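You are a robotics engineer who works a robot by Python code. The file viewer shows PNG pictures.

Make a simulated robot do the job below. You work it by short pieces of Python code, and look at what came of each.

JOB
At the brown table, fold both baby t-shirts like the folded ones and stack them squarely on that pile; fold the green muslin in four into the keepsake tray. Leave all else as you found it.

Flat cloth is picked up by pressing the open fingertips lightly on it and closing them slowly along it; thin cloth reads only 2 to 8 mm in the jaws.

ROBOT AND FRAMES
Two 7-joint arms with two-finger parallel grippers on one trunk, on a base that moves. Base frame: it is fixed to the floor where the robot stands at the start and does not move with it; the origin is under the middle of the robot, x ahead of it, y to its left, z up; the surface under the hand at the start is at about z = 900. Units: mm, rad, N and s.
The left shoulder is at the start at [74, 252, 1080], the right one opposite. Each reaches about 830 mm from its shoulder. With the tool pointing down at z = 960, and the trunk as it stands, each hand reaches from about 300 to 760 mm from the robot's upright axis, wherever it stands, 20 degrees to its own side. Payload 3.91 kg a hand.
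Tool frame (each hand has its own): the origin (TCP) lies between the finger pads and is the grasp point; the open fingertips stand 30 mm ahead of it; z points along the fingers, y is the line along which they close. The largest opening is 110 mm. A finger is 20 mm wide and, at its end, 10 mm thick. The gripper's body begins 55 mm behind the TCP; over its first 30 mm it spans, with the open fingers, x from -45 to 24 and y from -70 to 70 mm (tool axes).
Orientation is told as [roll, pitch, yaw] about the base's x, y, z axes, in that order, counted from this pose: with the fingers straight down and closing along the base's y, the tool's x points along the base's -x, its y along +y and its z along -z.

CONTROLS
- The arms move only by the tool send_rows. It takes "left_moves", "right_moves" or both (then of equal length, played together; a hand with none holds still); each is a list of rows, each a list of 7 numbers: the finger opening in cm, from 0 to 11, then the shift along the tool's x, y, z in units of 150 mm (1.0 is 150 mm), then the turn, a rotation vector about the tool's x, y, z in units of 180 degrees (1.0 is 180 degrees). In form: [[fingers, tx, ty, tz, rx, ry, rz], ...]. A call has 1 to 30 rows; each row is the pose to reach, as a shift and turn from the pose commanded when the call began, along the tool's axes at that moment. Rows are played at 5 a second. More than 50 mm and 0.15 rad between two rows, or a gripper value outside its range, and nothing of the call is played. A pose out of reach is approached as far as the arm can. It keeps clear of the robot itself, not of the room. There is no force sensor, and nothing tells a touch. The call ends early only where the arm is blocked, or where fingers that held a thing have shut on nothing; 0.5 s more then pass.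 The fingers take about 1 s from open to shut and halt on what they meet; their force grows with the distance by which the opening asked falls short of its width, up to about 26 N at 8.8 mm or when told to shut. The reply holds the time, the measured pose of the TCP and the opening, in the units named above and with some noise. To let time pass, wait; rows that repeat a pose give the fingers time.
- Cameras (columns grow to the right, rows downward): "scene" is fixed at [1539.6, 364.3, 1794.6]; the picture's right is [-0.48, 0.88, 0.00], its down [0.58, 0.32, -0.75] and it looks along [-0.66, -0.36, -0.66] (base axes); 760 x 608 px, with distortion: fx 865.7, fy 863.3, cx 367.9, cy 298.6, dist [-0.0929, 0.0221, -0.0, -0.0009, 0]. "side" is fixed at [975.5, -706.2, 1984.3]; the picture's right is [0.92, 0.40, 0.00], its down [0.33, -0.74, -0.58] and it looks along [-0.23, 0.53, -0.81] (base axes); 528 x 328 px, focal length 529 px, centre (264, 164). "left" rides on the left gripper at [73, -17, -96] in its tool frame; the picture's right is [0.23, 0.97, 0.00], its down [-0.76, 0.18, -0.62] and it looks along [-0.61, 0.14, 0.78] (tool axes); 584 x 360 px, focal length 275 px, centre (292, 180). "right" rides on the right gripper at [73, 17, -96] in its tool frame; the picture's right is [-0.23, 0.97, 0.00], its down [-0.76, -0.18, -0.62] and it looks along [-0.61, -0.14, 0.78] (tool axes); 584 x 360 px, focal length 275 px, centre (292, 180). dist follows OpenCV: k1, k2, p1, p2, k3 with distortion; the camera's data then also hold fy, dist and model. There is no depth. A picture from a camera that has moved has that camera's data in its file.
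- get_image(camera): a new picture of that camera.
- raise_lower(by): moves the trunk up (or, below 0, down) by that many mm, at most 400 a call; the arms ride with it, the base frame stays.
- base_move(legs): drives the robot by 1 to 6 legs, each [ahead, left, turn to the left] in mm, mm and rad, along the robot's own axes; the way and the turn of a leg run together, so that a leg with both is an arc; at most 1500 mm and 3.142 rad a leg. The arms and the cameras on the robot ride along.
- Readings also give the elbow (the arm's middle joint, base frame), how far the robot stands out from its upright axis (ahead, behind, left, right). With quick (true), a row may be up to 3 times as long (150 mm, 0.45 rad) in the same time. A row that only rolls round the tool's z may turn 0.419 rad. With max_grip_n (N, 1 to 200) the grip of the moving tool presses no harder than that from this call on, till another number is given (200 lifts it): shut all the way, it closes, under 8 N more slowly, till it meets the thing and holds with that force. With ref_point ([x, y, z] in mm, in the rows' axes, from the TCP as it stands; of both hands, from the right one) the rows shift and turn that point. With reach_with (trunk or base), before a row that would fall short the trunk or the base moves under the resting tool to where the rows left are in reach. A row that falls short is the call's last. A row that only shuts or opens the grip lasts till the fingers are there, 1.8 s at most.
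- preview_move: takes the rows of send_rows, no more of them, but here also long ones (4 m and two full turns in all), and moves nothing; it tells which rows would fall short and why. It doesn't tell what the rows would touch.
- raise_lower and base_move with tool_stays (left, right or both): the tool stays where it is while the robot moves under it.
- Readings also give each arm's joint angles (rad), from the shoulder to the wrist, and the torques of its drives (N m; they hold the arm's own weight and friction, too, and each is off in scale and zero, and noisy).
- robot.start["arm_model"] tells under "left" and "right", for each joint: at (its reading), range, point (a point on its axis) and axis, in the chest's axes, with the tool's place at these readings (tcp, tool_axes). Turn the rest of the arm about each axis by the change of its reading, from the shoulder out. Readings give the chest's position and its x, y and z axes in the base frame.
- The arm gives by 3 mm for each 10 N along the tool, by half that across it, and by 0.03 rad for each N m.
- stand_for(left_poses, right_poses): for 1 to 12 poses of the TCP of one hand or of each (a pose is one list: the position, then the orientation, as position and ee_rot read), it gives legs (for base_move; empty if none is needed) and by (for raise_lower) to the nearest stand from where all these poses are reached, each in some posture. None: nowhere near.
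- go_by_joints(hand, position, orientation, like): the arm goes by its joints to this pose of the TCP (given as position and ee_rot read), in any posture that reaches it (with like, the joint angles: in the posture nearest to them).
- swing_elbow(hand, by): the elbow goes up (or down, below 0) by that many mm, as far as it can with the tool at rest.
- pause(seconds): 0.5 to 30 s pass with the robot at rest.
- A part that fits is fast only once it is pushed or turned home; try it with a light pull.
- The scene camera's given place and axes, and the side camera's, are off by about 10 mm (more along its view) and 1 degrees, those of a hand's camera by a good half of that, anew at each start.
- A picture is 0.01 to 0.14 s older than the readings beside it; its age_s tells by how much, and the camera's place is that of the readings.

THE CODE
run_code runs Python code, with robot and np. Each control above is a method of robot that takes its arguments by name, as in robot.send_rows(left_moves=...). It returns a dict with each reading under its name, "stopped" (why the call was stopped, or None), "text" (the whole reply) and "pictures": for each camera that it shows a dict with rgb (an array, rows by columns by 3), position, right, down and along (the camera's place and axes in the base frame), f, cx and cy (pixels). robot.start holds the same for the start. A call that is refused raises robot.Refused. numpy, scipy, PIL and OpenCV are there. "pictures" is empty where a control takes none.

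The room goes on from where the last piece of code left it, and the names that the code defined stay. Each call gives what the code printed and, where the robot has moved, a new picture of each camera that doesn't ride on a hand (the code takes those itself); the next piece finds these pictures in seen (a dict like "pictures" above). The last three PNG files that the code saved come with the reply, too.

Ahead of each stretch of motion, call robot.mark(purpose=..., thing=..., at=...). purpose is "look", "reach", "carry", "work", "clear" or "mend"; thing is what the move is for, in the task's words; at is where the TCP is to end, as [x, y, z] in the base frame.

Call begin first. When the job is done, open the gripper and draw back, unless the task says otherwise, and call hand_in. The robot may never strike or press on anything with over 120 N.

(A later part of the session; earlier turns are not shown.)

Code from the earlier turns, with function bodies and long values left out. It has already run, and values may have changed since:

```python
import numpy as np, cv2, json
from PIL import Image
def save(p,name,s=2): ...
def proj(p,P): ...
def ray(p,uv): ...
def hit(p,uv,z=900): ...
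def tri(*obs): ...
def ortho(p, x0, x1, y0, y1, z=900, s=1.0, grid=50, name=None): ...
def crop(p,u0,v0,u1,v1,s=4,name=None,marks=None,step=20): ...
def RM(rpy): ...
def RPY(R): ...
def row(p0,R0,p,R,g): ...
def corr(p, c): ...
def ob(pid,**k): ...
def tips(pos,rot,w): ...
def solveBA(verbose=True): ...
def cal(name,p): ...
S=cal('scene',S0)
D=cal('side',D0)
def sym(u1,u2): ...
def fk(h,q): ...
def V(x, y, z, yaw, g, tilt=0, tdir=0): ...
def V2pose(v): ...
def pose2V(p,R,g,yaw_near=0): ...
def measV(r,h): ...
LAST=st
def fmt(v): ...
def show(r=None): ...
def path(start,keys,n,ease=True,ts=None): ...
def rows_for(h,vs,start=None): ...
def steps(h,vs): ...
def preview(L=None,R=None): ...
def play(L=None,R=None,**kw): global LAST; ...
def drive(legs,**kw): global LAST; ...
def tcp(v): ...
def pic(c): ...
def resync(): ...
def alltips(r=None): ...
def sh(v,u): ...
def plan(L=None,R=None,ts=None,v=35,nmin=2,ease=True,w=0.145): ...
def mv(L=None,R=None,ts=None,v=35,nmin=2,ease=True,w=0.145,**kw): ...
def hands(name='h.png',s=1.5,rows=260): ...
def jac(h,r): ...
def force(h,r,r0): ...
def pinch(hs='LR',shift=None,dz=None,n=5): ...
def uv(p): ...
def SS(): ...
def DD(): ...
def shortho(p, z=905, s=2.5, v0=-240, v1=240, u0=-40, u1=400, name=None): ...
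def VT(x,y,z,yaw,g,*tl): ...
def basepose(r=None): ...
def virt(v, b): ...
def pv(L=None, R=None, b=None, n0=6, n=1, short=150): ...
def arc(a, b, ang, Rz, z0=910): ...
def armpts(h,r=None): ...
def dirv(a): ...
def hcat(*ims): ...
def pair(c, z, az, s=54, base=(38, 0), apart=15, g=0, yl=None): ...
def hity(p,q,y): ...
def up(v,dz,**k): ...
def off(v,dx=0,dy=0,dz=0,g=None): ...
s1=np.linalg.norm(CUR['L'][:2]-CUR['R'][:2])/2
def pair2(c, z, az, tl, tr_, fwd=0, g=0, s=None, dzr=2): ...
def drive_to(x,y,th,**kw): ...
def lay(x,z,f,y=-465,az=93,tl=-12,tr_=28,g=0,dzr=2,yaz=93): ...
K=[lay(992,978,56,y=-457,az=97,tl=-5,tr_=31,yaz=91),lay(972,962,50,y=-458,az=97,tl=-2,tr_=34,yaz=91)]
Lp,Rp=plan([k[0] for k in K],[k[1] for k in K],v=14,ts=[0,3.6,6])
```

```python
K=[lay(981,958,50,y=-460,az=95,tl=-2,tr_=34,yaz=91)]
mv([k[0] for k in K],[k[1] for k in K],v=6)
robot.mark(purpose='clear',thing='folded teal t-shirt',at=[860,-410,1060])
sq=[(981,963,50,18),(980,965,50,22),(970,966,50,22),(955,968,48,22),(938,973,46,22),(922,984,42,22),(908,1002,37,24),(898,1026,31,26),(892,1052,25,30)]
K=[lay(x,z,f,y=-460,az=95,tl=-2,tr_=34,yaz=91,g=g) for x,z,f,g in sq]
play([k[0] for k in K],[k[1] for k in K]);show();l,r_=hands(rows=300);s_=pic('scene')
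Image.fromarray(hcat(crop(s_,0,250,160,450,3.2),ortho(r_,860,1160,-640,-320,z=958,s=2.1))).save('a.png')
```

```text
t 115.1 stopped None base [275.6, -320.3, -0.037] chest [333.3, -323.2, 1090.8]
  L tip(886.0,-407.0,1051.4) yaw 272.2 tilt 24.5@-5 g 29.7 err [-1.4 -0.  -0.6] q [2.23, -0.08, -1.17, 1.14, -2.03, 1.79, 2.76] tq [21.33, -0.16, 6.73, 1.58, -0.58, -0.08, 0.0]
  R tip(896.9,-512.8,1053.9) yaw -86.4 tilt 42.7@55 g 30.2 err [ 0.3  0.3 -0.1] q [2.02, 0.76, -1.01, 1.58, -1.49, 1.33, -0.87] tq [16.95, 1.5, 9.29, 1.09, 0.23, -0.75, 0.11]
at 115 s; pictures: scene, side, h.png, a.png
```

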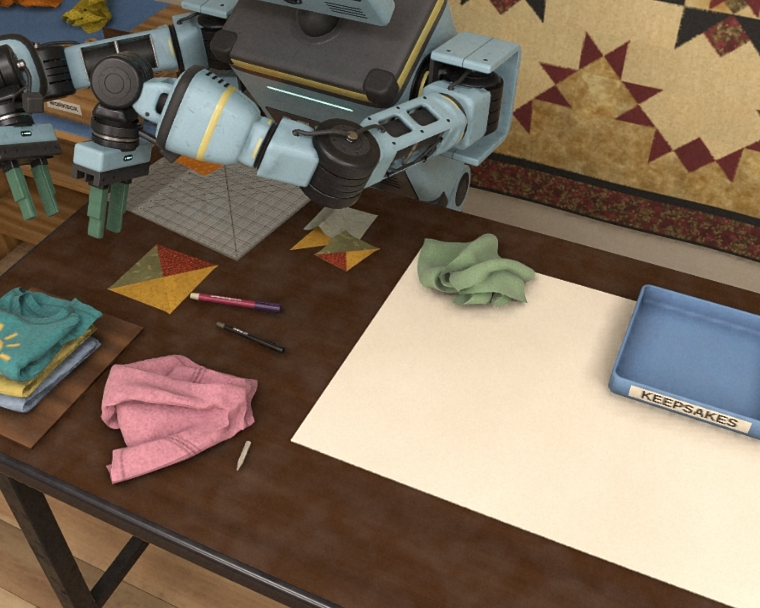

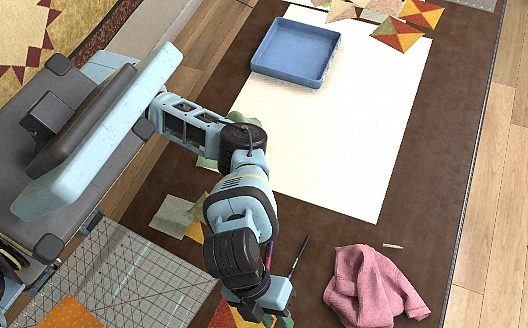

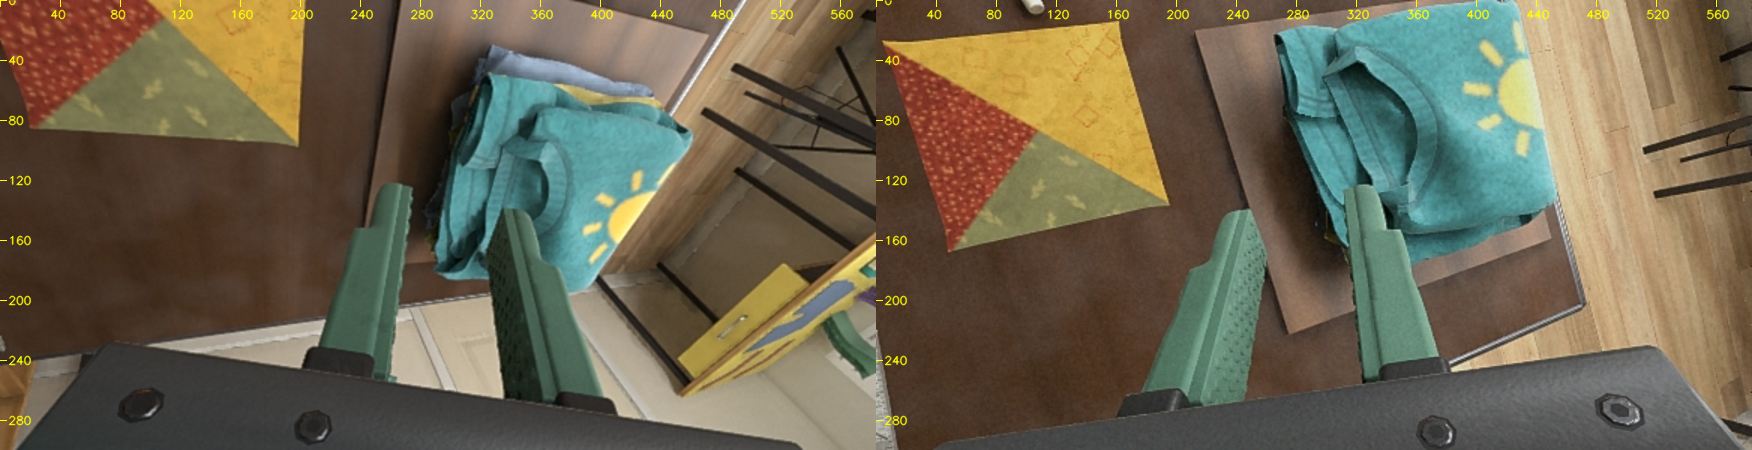

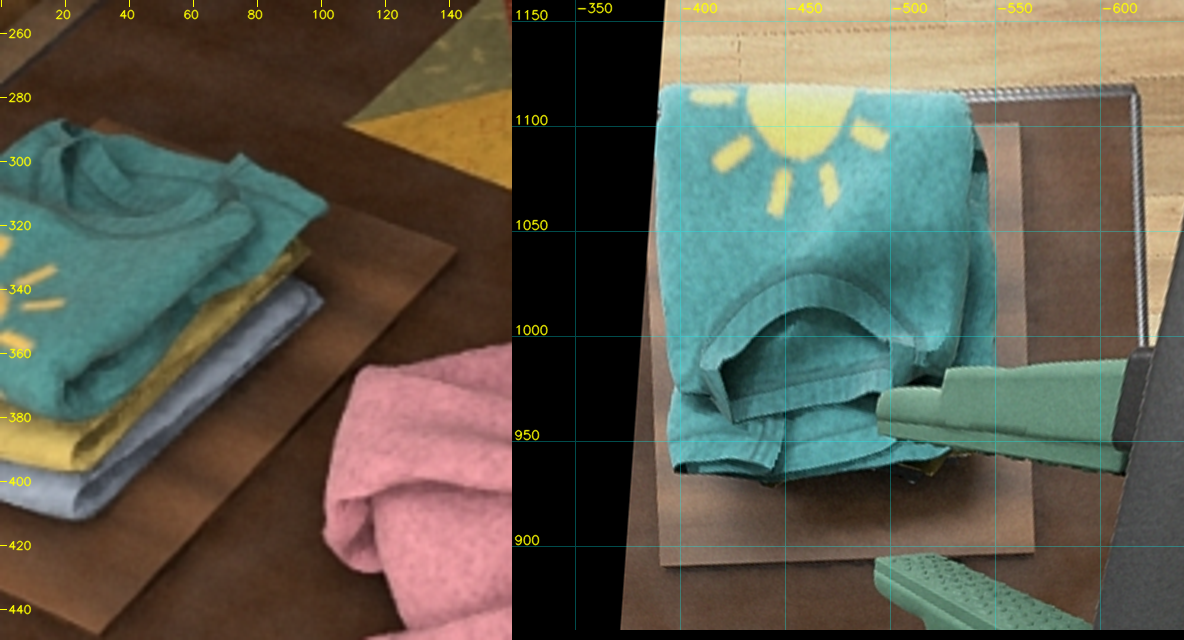

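```python
Image.fromarray(hcat(crop(s_,0,280,110,400,6.5),crop(r_,260,0,470,190,4))).save('a.png')
sP=ortho(S,870,1170,-380,-60,z=912,s=2.6);dP=ortho(D,870,1170,-380,-60,z=912,s=2.6)
Image.fromarray(hcat(sP,dP)).save('b.png')
```

```text
at 115 s; pictures: a.png, b.png
```

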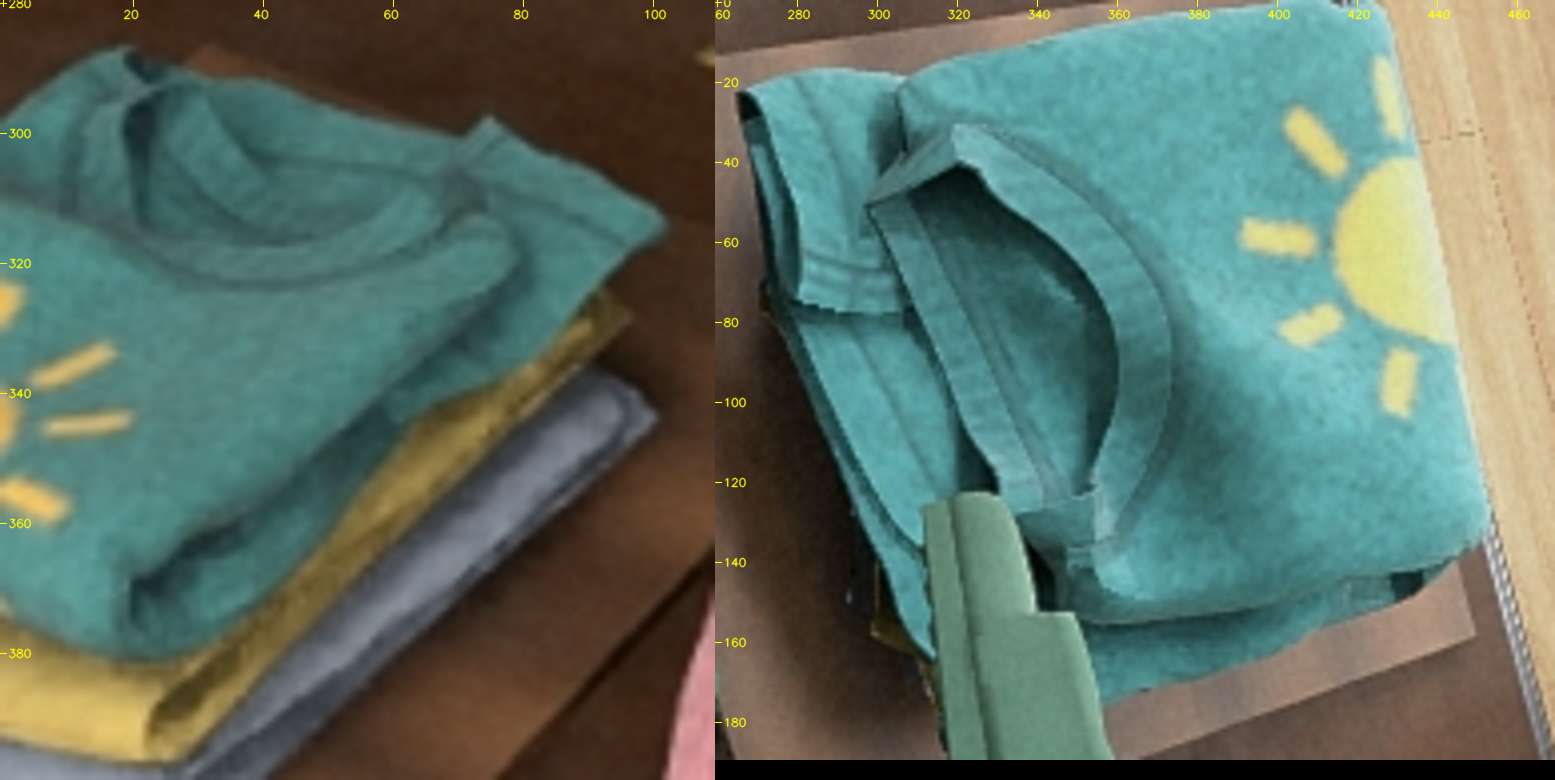

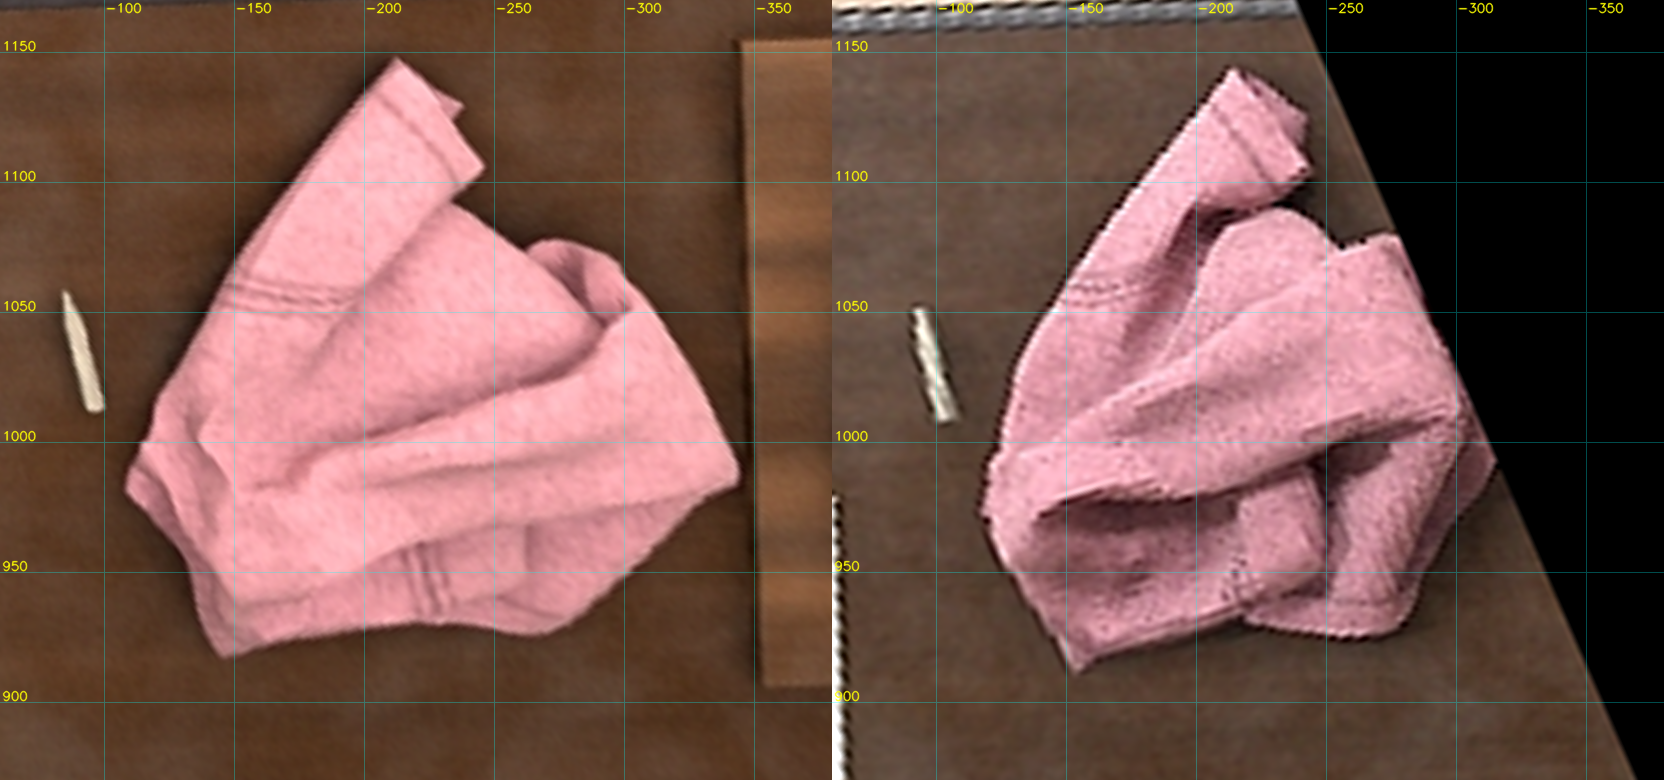

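```python
for nm,a,b in [('ray3 tip',(17,333),(392,58)),('ray2 tip',(20,344),(403,28)),('ray1 tip',(10,358),(426,14)),('hem corner',(102,314),(265,23)),('shoulder',(79,317),(305,21)),('collar front',(40,323),(373,85))]:
    print(nm,tri((s_,a),(r_,b)))
```

```text
ray3 tip (array([1042. , -451.5,  976.6]), [0.2, 0.2])
ray2 tip (array([1058.5, -427.6,  981. ]), [0.6, 0.6])
ray1 tip (array([1086. , -418.4,  983.7]), [0.4, 0.4])
hem corner (array([ 938.4, -393.5,  949.8]), [0.5, 0.5])
shoulder (array([ 969.8, -404.2,  966.1]), [0.8, 0.8])
collar front (array([1010.9, -461.2,  965.7]), [13.7, 13.7])
at 115 s; pictures: none, as the robot has not moved
```

```python
Rk=[V(1020,-480,1030,-150,80,36,20),V(1078,-466,996,-180,80,36,0)]
Lk=[V(915,-300,1055,210,34,22,-20),V(975,-215,1040,150,34,26,-30)]
Lp,Rp=plan(Lk,Rk,ts=[0,6,10],v=32);print(len(Lp))
if preview(Lp,Rp):
    robot.mark(purpose='work',thing='folded teal t-shirt: smooth it flat',at=[1025,-466,990])
    play(Lp,Rp)
    mv(None,[V(1076,-466,968,-180,80,36,0),V(1066,-466,964,-180,80,36,0),V(1048,-466,964,-180,80,36,0)],ts=[0,3,4.5,8],v=9);show()
    s1_=pic('scene')
    mv(None,[V(1040,-462,1000,-176,70,34,0),V(1000,-430,1050,-160,50,24,0)],ts=[0,3,7],v=25)
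    l,r_=hands(rows=300);s_=pic('scene')
    Image.fromarray(hcat(crop(s1_,0,270,120,420,4),crop(s_,0,270,120,420,4))).save('a.png')
```

```text
20
L max step [14.591  0.141]
R max step [12.597  0.102]
every row is in reach
t 122.6 stopped None base [275.7, -320.3, -0.037] chest [333.4, -323.3, 1090.0]
  L tip(975.9,-215.8,1039.4) yaw 149.8 tilt 25.7@-31 g 32.8 err [ 0.9 -0.8 -0.6] q [2.2, 0.4, -1.18, 1.18, -1.78, 1.55, 0.27] tq [22.23, -0.89, 7.77, 0.72, -0.28, -0.3, -0.02]
  R tip(1049.4,-464.1,965.8) yaw -179.5 tilt 36.7@0 g 78.3 err [1.4 1.9 1.8] q [2.11, 0.24, -1.33, 1.0, -2.12, 1.27, 0.72] tq [20.99, 0.49, 7.4, 1.78, 0.01, -0.1, 0.09]
at 124 s; pictures: scene, side, h.png, a.png
```

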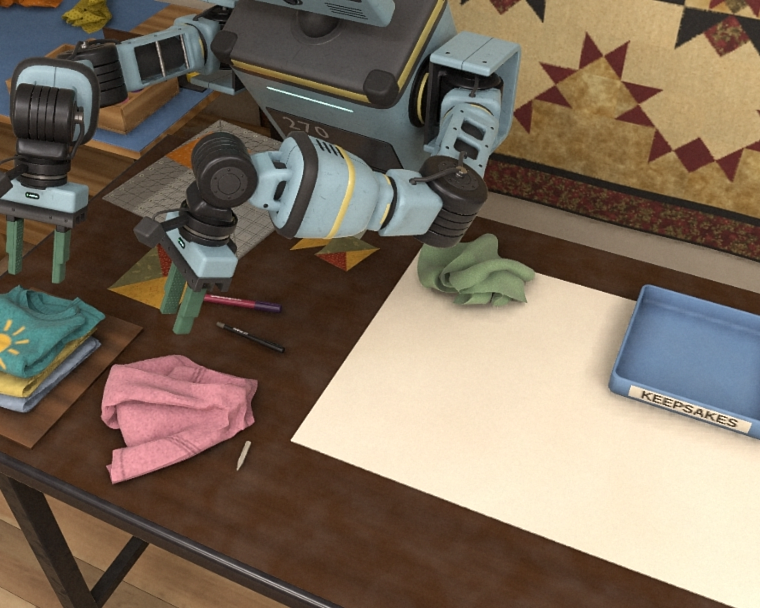

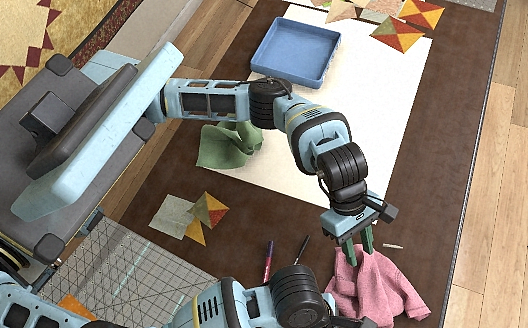

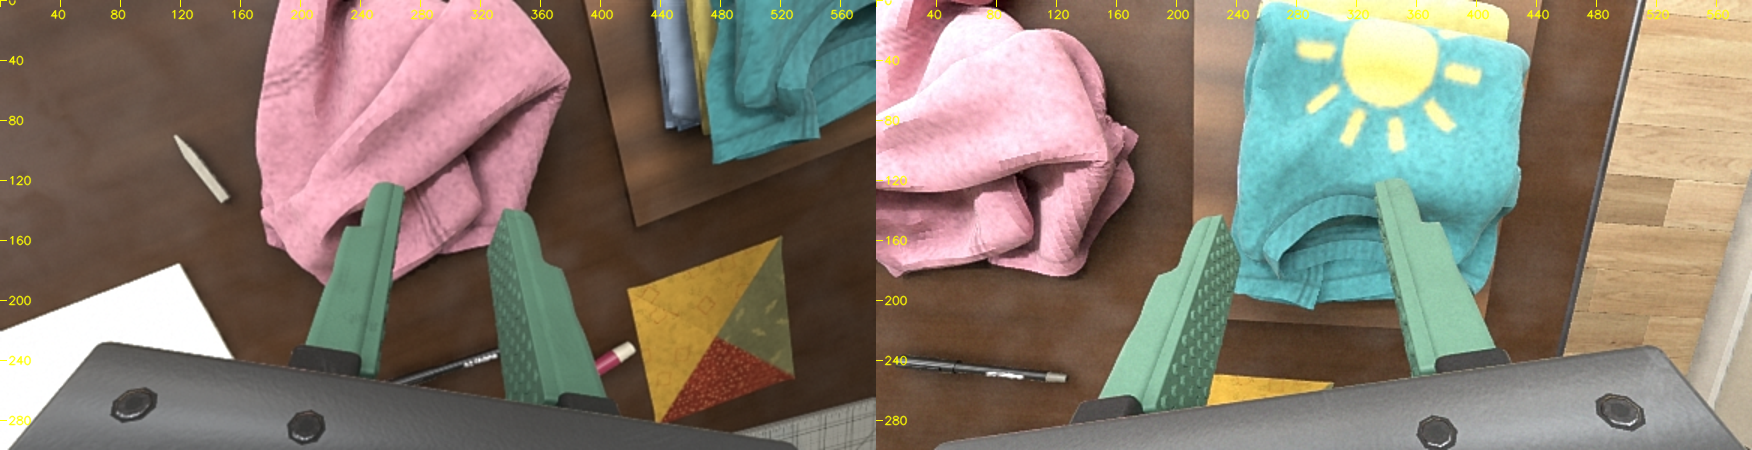

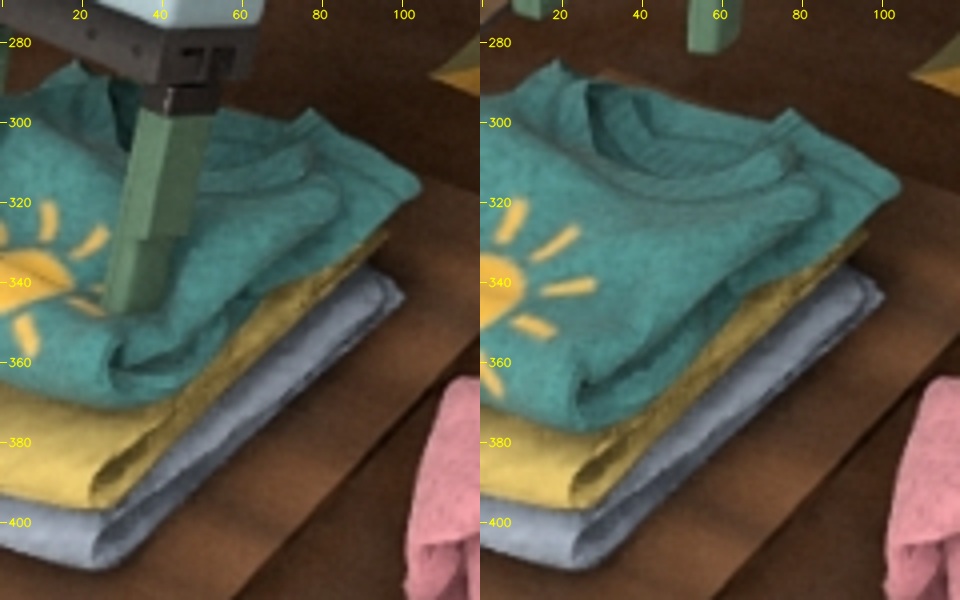

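```python
for nm,a,b in [('ray3 tip',(24,326.5),(314,97)),('ray2 tip',(28.5,340.3),(289,73)),('ray1 tip',(18.5,353),(281,32)),('ray4',(9.5,319.5),(347,101))]:
    print(nm,tri((s_,a),(r_,b)))
Image.fromarray(hcat(ortho(r_,890,1160,-600,-340,z=958,s=2.4),ortho(l,870,1160,-370,-70,z=910,s=2.3))).save('a.png')
d_=pic('side')
for nm,o in [('nearcollar',[(S,(257,379.5)),(D,(334.6,247))]),('farcollar',[(S,(254,421)),(l,(175,141))]),('farseam',[(S,(195,452)),(l,(176,57))]),('nearseam',[(S,(202,368)),(l,(291,165))]),('nearseam2',[(S,(196,380)),(l,(272,134))])]:
    print(nm,tri(*o))
```

```text
ray3 tip (array([1029.8, -448.3,  980.1]), [0.4, 0.4])
ray2 tip (array([1044.9, -427.3,  976. ]), [0.1, 0.1])
ray1 tip (array([1071.5, -418.6,  979.8]), [0.3, 0.3])
ray4 (array([1030.2, -473.8,  982.8]), [1.0, 1.0])
nearcollar (array([ 911.5, -149.6,  904.8]), [0.0, 0.0])
farcollar (array([ 992.6, -111.4,  916.4]), [10.0, 10.0])
farseam (array([1064.8, -146.7,  919. ]), [2.9, 2.9])
nearseam (array([ 946.2, -213.5,  930.9]), [0.6, 0.6])
nearseam2 (array([ 977.1, -203.8,  940.2]), [2.8, 2.8])
at 124 s; pictures: a.png
```

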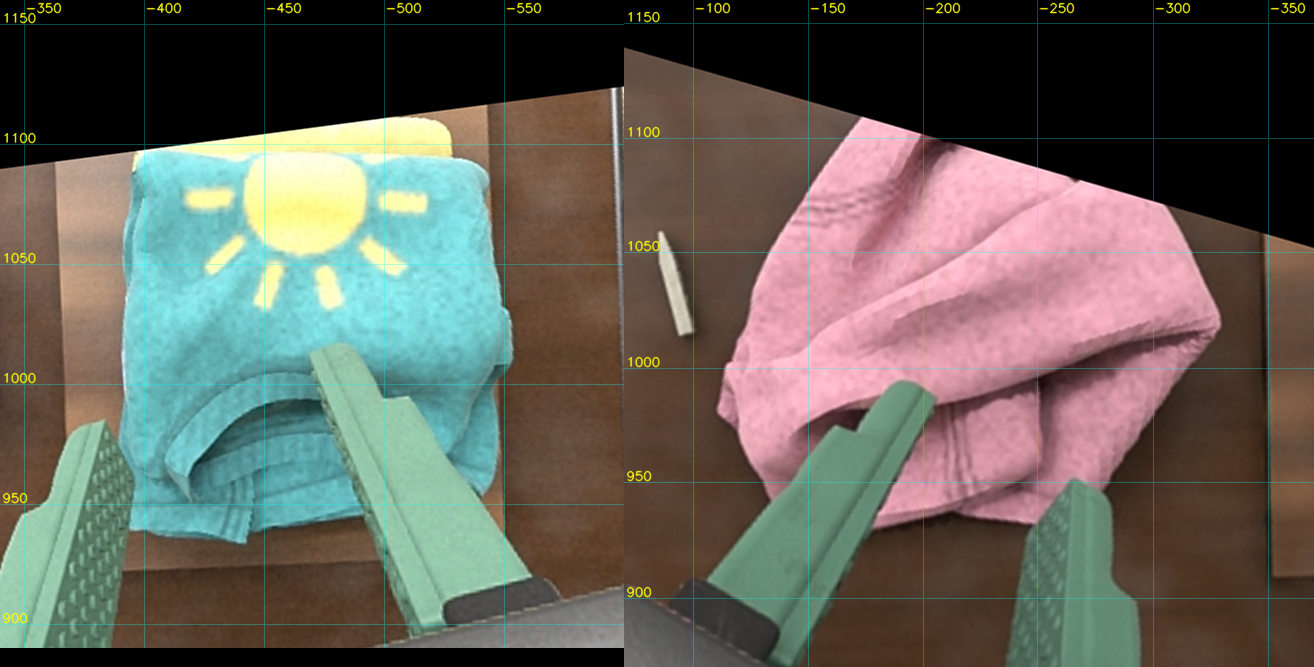

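```python
pL=V(1034,-150,907,152,34,28,-28); pR=V(940,-196,912,-72,34,12,108)
def pairP(c,z,az,s,tl,tr_,fwd,yl=0,yr=0,g=0):
    d=dirv(az)
    return VT(*(np.array(c)+s*d),z,az+180+yl,g,(tl,az),(fwd,az-90)),VT(*(np.array(c)-s*d),z,az-180+yr,g,(tr_,az),(fwd,az-90))
KP=[pairP([985,-195],1000,30,62,22,20,18,-35,75),pairP([975,-215],1100,50,80,14,16,35,-20,45),pairP([950,-205],1190,75,90,4,12,48,-5,15),pairP([900,-170],1245,90,92,0,8,55,0,0)]
for b in ([300,-170,-0.10],[310,-150,-0.05]):
    print(b,pv([pL]+[k[0] for k in KP],[pR]+[k[1] for k in KP],b,n0=6,n=4,short=250))
Image.fromarray(hcat(crop(r_,0,60,190,200,4.5),crop(D,315,235,400,325,7))).save('a.png')
```

```text
[300, -170, -0.1] left hand would fall short: row 5, 6 (row 5: the arm would meet the other arm; short by 12.0 mm and 0.017 rad; another posture of the arm reaches the last pose; with reach_with the robot looks for a place from which the rows are in reach)
 | right hand would fall short: row 6 (row 6: the arm would meet the other arm; short by 25.0 mm and 0.209 rad; another posture of the arm reaches the last pose; with reach_with the robot looks for a place from which the rows are in reach)
[310, -150, -0.05] left hand would fall short: row 6 (row 6: the arm would meet the other arm; short by 22.0 mm and 0.0 rad; another posture of the arm reaches the last pose; with reach_with the robot looks for a place from which the rows are in reach)
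 | right hand would fall short: row 5, 6 (row 5: the arm would meet the other arm; short by 6.0 mm and 0.052 rad; another posture of the arm reaches the last pose; with reach_with the robot looks for a place from which the rows are in reach)
at 124 s; pictures: scene, side, a.png
```

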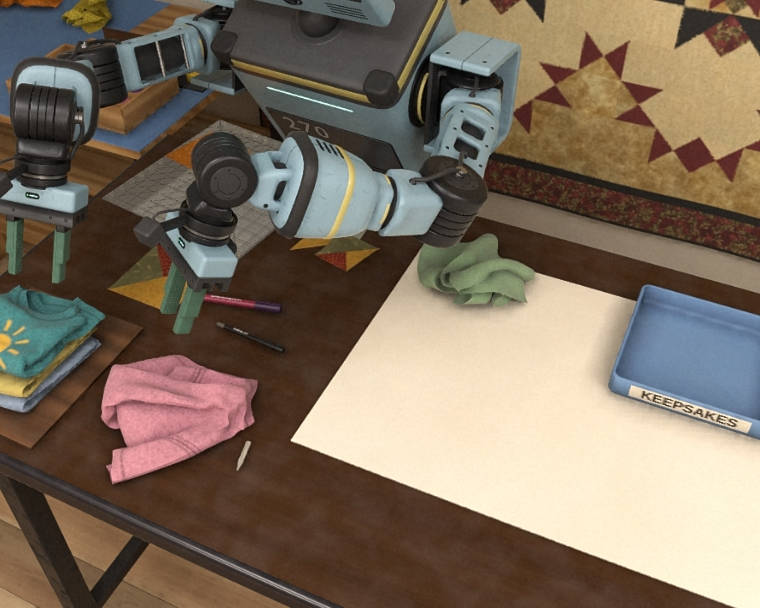

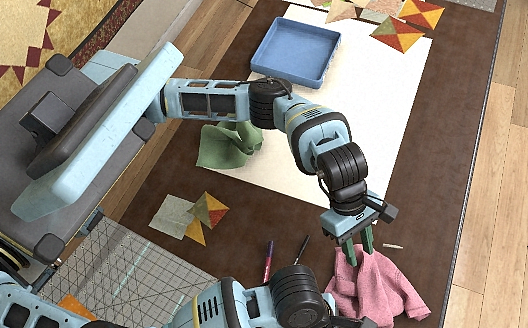

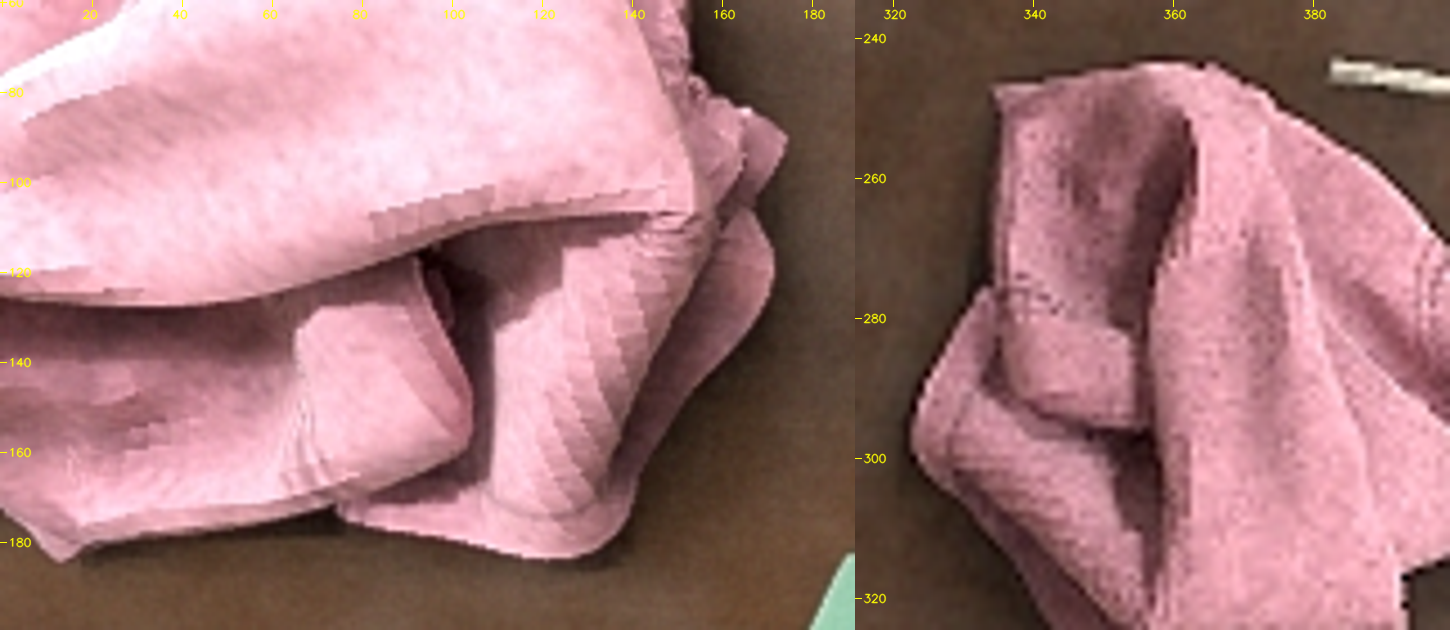

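```python
for b in ([300,-170,-0.08],[310,-170,-0.03]):
  for nm,pL,pR in [('a',V(1040,-154,907,152,34,30,-28),V(938,-192,912,-72,34,32,108)),
                 ('b',V(1040,-154,907,152,34,30,-28),V(938,-192,912,-252,34,28,108)),
                 ('c',V(1052,-160,907,148,34,36,-32),V(938,-192,912,-252,34,30,108)),
                 ('d',V(1040,-154,907,145,34,32,-35),V(938,-192,912,-90,34,30,90))]:
    print(b,nm,pv([up(pL,60),pL],[up(pR,60),pR],b,n0=8,n=2,short=130))
```

```text
[300, -170, -0.08] a every row is in reach
[300, -170, -0.08] b every row is in reach
[300, -170, -0.08] c every row is in reach
[300, -170, -0.08] d every row is in reach
[310, -170, -0.03] a every row is in reach
[310, -170, -0.03] b every row is in reach
[310, -170, -0.03] c every row is in reach
[310, -170, -0.03] d every row is in reach
at 124 s; pictures: scene, side
```

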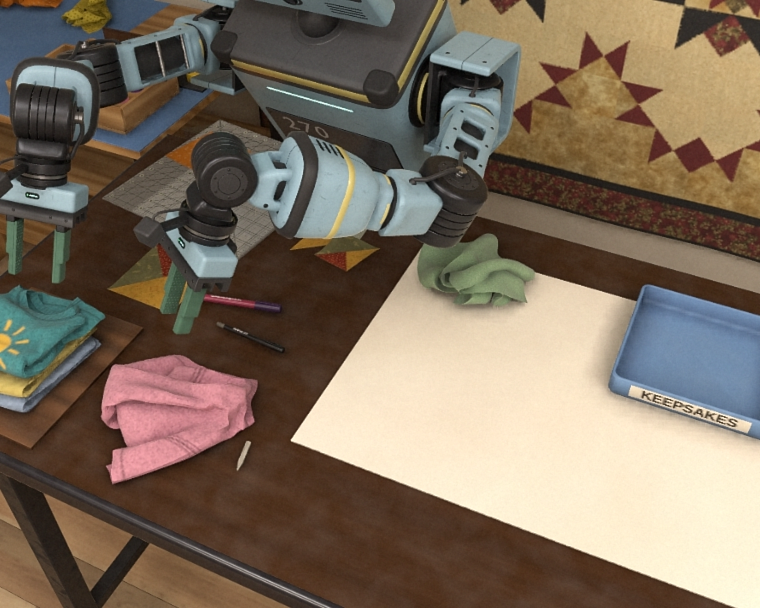

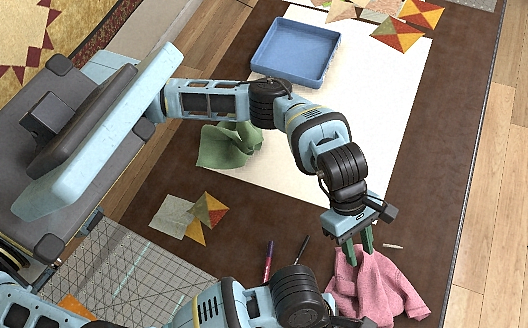

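```python
pL=V(1040,-152,907,152,34,30,-28);pR=V(936,-190,912,-72,34,32,108)
robot.mark(purpose='reach',thing='pink baby t-shirt: shoulders',at=tcp(pL))
drive_to(306,-170,-0.05);show()
Lp,Rp=plan([up(pL,85),up(pL,38)],[VT(945,-225,1010,-90,36,(28,100)),up(pR,42)],ts=[0,7,10],v=28);print(len(Lp))
if preview(Lp,Rp):
    play(Lp,Rp);show();l,r_=hands();r0=LAST
```

```text
t 126.5 stopped None base [306.1, -170.6, -0.052] chest [362.6, -173.0, 1090.0]
  L tip(1005.8,-74.4,1039.0) yaw 149.1 tilt 25.7@-31 g 32.8 err [0. 0. 0.] q [2.19, 0.4, -1.18, 1.19, -1.78, 1.55, 0.27] tq [22.98, -0.86, 7.64, 1.42, -0.25, -0.31, 0.02]
  R tip(1027.7,-287.2,1051.6) yaw -160.5 tilt 24.9@0 g 50.3 err [0. 0. 0.] q [2.3, 0.11, -1.29, 0.83, -1.9, 1.57, 0.3] tq [21.19, 0.87, 6.31, 0.94, -0.09, -0.29, 0.01]
17
L max step [10.958  0.011]
R max step [13.408  0.137]
every row is in reach
t 130.3 stopped None base [306.2, -170.4, -0.052] chest [362.6, -173.0, 1090.0]
  L tip(1039.7,-152.3,945.1) yaw 152.2 tilt 29.7@-28 g 32.8 err [-0.3 -0.3  0.1] q [2.07, 0.22, -1.27, 1.06, -1.94, 1.31, 0.38] tq [24.18, -0.71, 8.17, 2.57, -0.26, -0.31, -0.08]
  R tip(937.1,-189.7,953.4) yaw -71.4 tilt 32.0@107 g 33.2 err [ 1.1  0.3 -0.6] q [2.05, 0.05, -1.07, 0.72, -1.46, 1.67, -1.25] tq [20.9, 0.81, 5.81, 3.17, 0.65, -0.19, 0.12]
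at 130 s; pictures: scene, side, h.png
```

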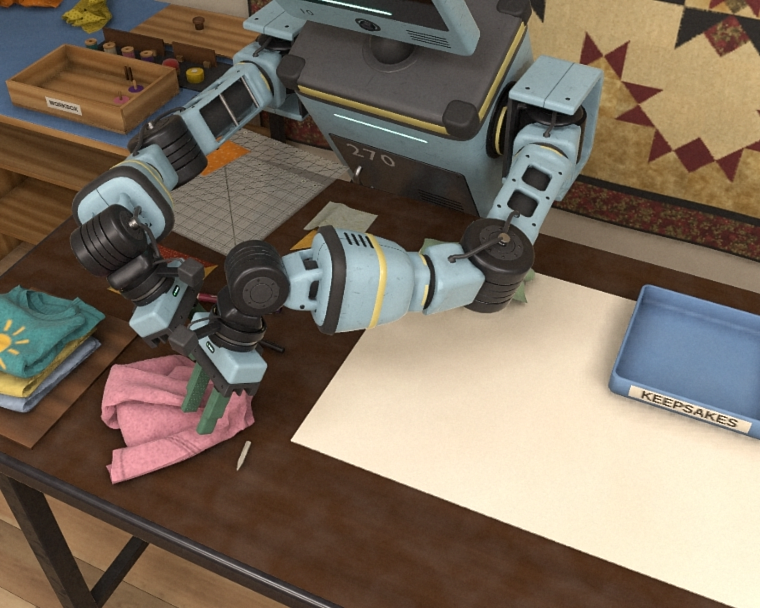

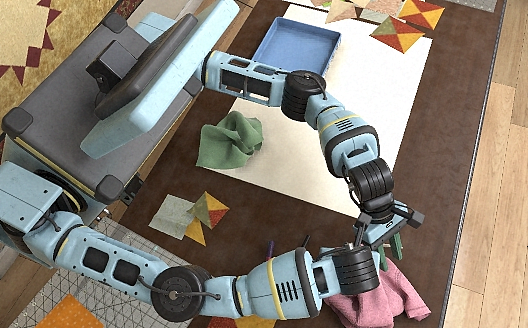

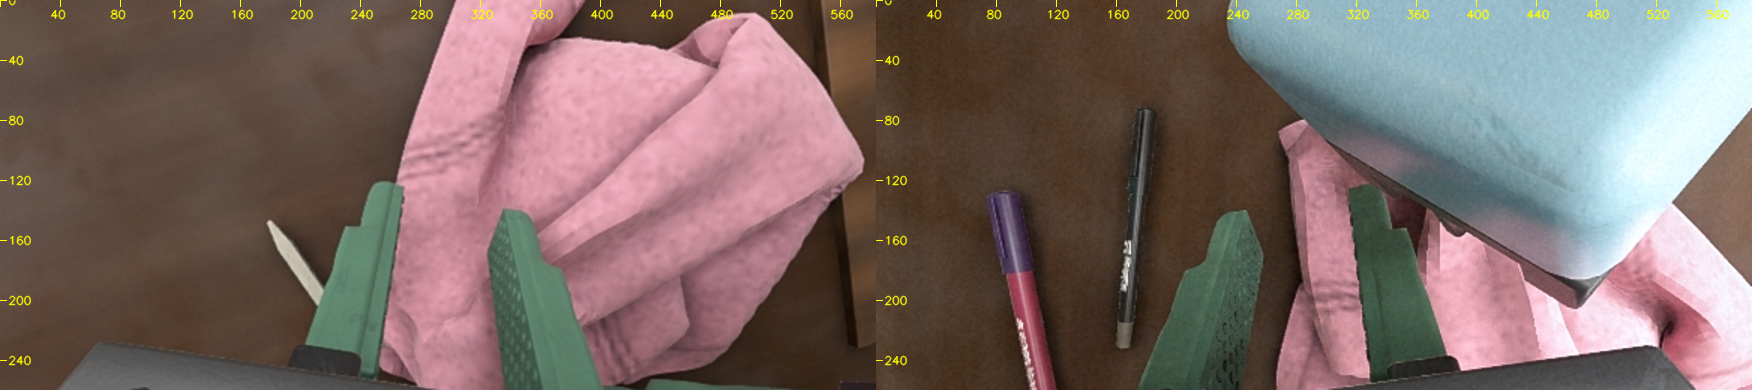

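```python
print('near seam edge',tri((r_,(289,199)),(S,(204,369))),'collar',tri((r_,(268,87)),(S,(257,379.5))))
print('near edge',[hit(r_,q,z).round(0).tolist() for q,z in [((276,130),910),((280,160),915),((284,180),920)]])
print('far seam',tri((l,(270,112)),(S,(195,452))),tri((l,(325,85)),(S,(167,437))))
print('far edge',[hit(l,q,908).round(0).tolist() for q in [(290,40),(266,120),(262,190),(258,215)]])
Image.fromarray(hcat(crop(l,200,20,420,260,3.3),crop(r_,220,60,440,260,4))).save('a.png')
```

```text
near seam edge (array([ 934.8, -225.8,  911.2]), [2.8, 2.8]) collar (array([ 909.7, -152.1,  901. ]), [1.0, 1.0])
near edge [[921.0, -182.0, 910.0], [927.0, -202.0, 915.0], [932.0, -214.0, 920.0]]
far seam (array([1062.4, -144.8,  918.4]), [0.1, 0.1]) (array([1067.9, -179.3,  934.7]), [2.0, 2.0])
far edge [[1102.0, -170.0, 908.0], [1059.0, -141.0, 908.0], [1016.0, -125.0, 908.0], [1000.0, -117.0, 908.0]]
at 130 s; pictures: a.png
```

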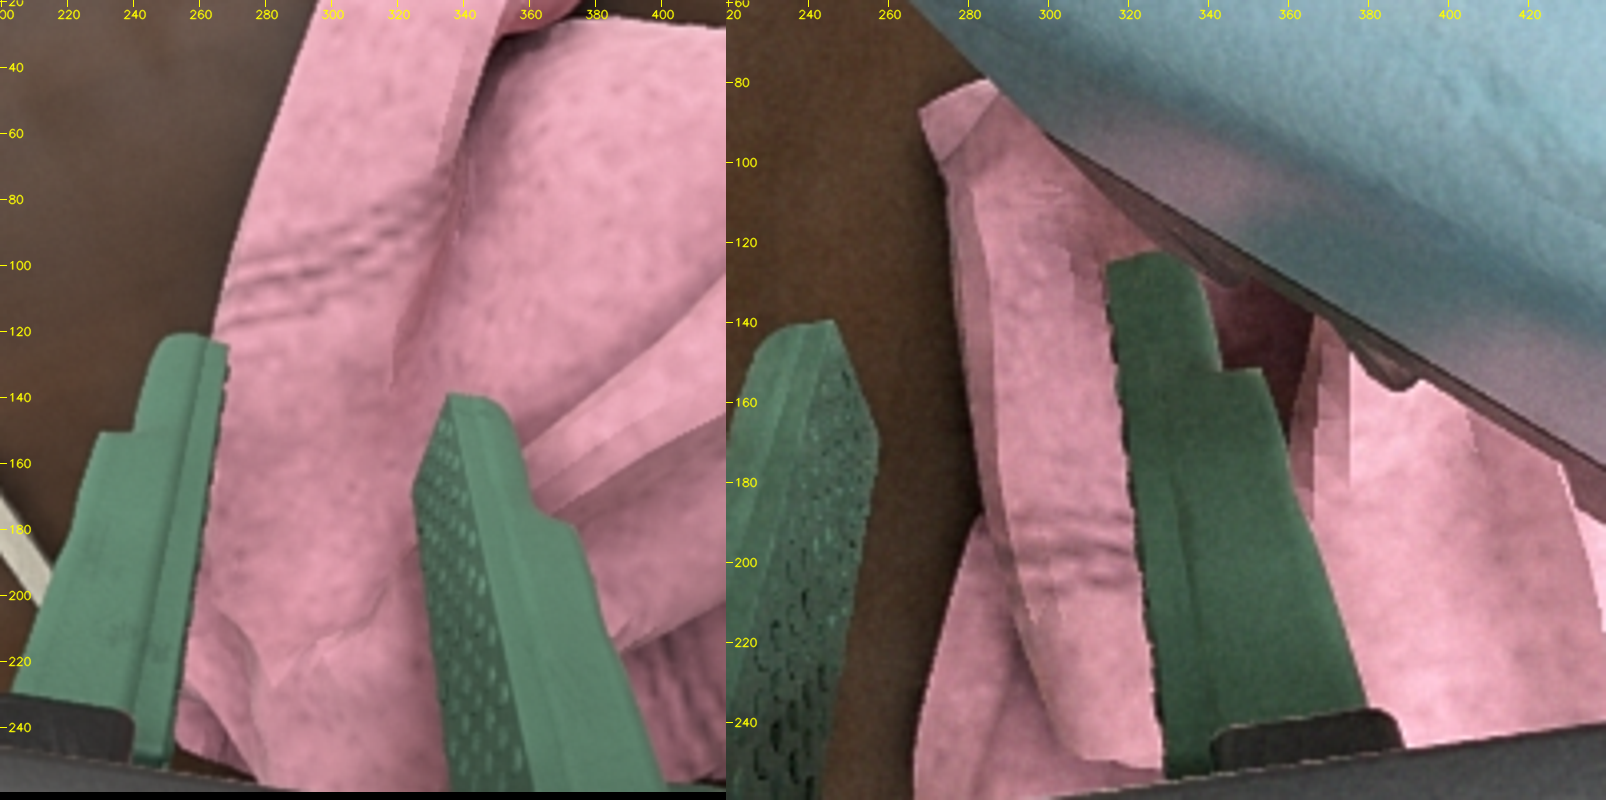

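```python
pL=V(1040,-148,912,155,32,30,-25);pR=V(933,-183,908,-72,30,33,108)
Lp,Rp=plan([pL],[pR],v=10)
if preview(Lp,Rp):
    robot.mark(purpose='work',thing='pink baby t-shirt: pinch the shoulders',at=tcp(pL))
    play(Lp,Rp);show();print([force(h,LAST,r0) for h in 'LR']);l,r_=hands('b.png')
    pinch(shift={'L':9*dirv(245),'R':8*dirv(18)},n=4);show();l,r_=hands()
```

```text
L max step [6.757 0.011]
R max step [9.541e+00 4.000e-03]
every row is in reach
t 132.5 stopped None base [306.2, -170.4, -0.052] chest [362.6, -173.1, 1090.0]
  L tip(1039.2,-148.4,912.3) yaw 155.1 tilt 29.9@-26 g 32.8 err [-0.8 -0.4  0.3] q [2.01, 0.24, -1.3, 1.1, -1.99, 1.27, 0.46] tq [21.35, -1.06, 6.87, 2.69, -0.34, -0.28, 0.01]
  R tip(934.3,-183.4,907.2) yaw -71.4 tilt 33.2@108 g 30.2 err [ 1.3 -0.4 -0.8] q [1.96, 0.06, -1.09, 0.75, -1.47, 1.61, -1.27] tq [23.27, -1.23, 6.89, 3.59, 1.04, -0.21, -0.06]
[array([-0.6,  1.1,  4.4]), array([-0.4, -2.7, -3.7])]
t 134.2 stopped None base [306.2, -170.5, -0.052] chest [362.5, -173.2, 1090.0]
  L tip(1035.9,-154.2,912.4) yaw 155.3 tilt 29.8@-27 g 4.2 err [-0.3  1.9  0.4] q [2.01, 0.24, -1.29, 1.11, -1.98, 1.27, 0.47] tq [20.67, -5.65, 6.59, 3.9, 0.22, -0.36, -0.23]
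  R tip(942.9,-182.1,908.4) yaw -71.9 tilt 33.6@106 g 2.2 err [ 2.3 -1.5  0.4] q [1.98, 0.04, -1.08, 0.68, -1.47, 1.6, -1.3] tq [23.23, -2.53, 6.96, 5.13, 1.35, -0.83, -0.1]
at 134 s; pictures: scene, side, b.png, h.png
```

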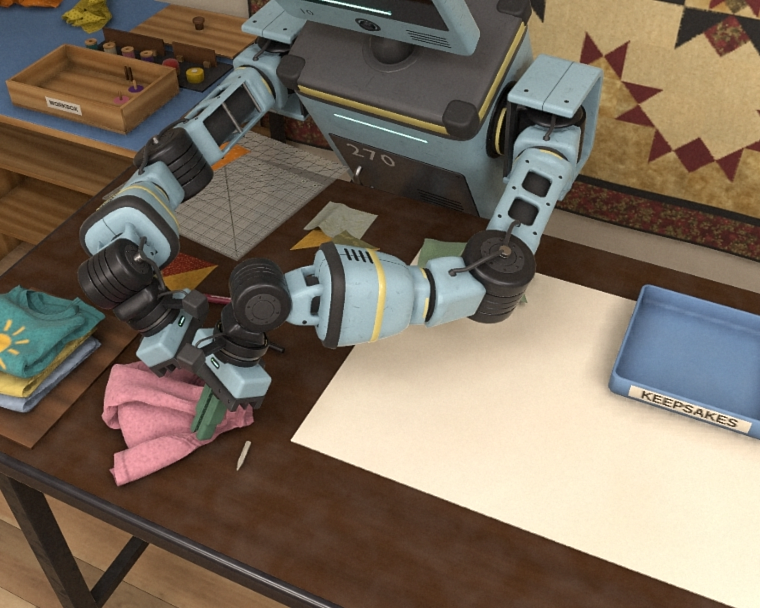

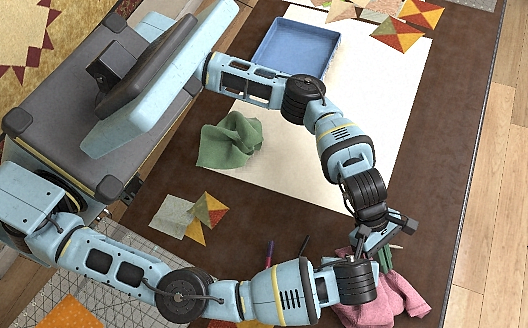

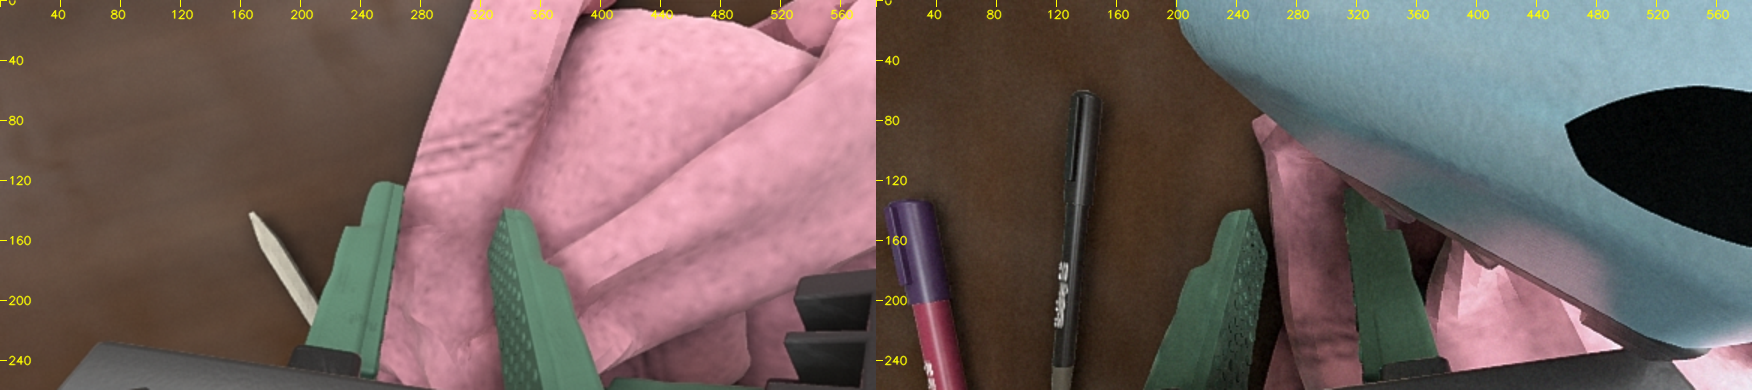

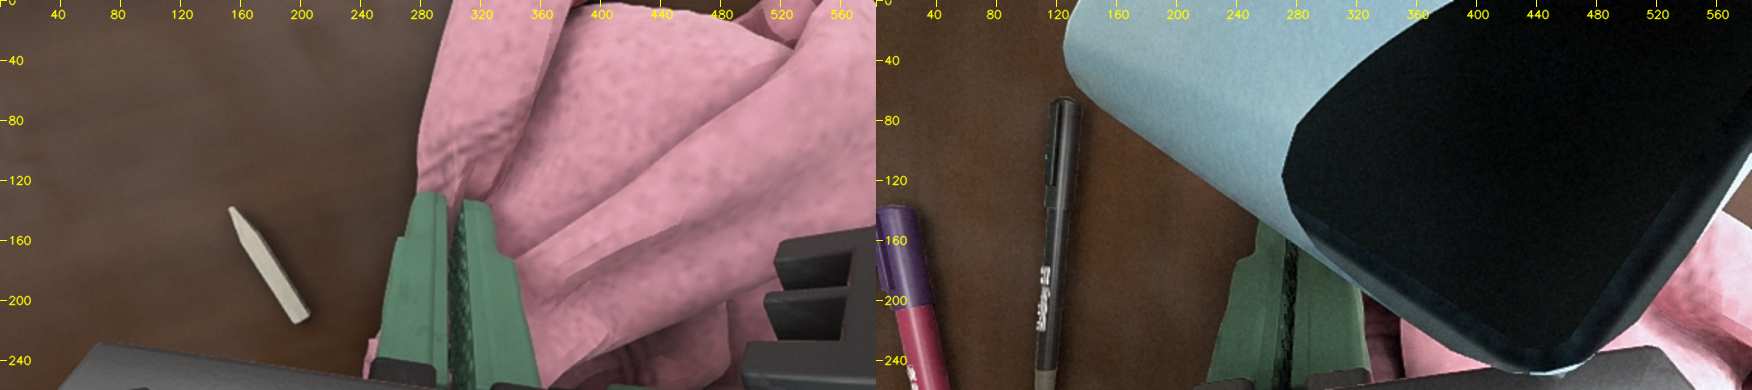

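```python
Lk=[V(1038,-143,935,157,0,30,-24),V(1030,-128,990,170,0,28,-15),V(1005,-133,1080,205,0,30,0),V(968,-128,1170,245,0,42,3),VT(935,-108,1245,268,0,(52,0),(3,90))]
Rk=[V(936,-195,932,-73,0,35,106),V(932,-220,990,-76,0,33,100),VT(938,-275,1080,-82,0,(28,90),(20,0)),VT(943,-290,1170,-88,0,(25,90),(38,0)),VT(935,-274,1245,-90,0,(22,90),(50,0))]
Lp,Rp=plan(Lk,Rk,ts=[0,3,7,14,21,27],v=28);print(len(Lp))
if preview(Lp,Rp):
    robot.mark(purpose='carry',thing='pink baby t-shirt: lift it by the shoulders',at=tcp(Lk[-1]))
    play(Lp,Rp);show();l,r_=hands(rows=300)
```

```text
25
L max step [18.322  0.144]
R max step [20.615  0.099]
every row is in reach
t 140.2 stopped None base [306.2, -170.4, -0.052] chest [362.6, -173.1, 1090.2]
  L tip(936.5,-108.4,1244.7) yaw 267.8 tilt 51.5@3 g 4.1 err [ 1.5 -0.4 -0.3] q [2.46, 0.27, -1.08, 1.46, -2.2, 1.86, 2.52] tq [19.22, -0.13, 7.31, -0.69, -0.98, 0.05, -0.07]
  R tip(932.4,-275.4,1243.6) yaw -89.2 tilt 55.5@24 g 2.2 err [-2.6 -1.4 -1.4] q [2.37, 0.45, -1.0, 1.55, -1.93, 1.46, -0.56] tq [16.56, 1.52, 8.05, -0.7, -0.53, -0.54, 0.04]
at 141 s; pictures: scene, side, h.png
```

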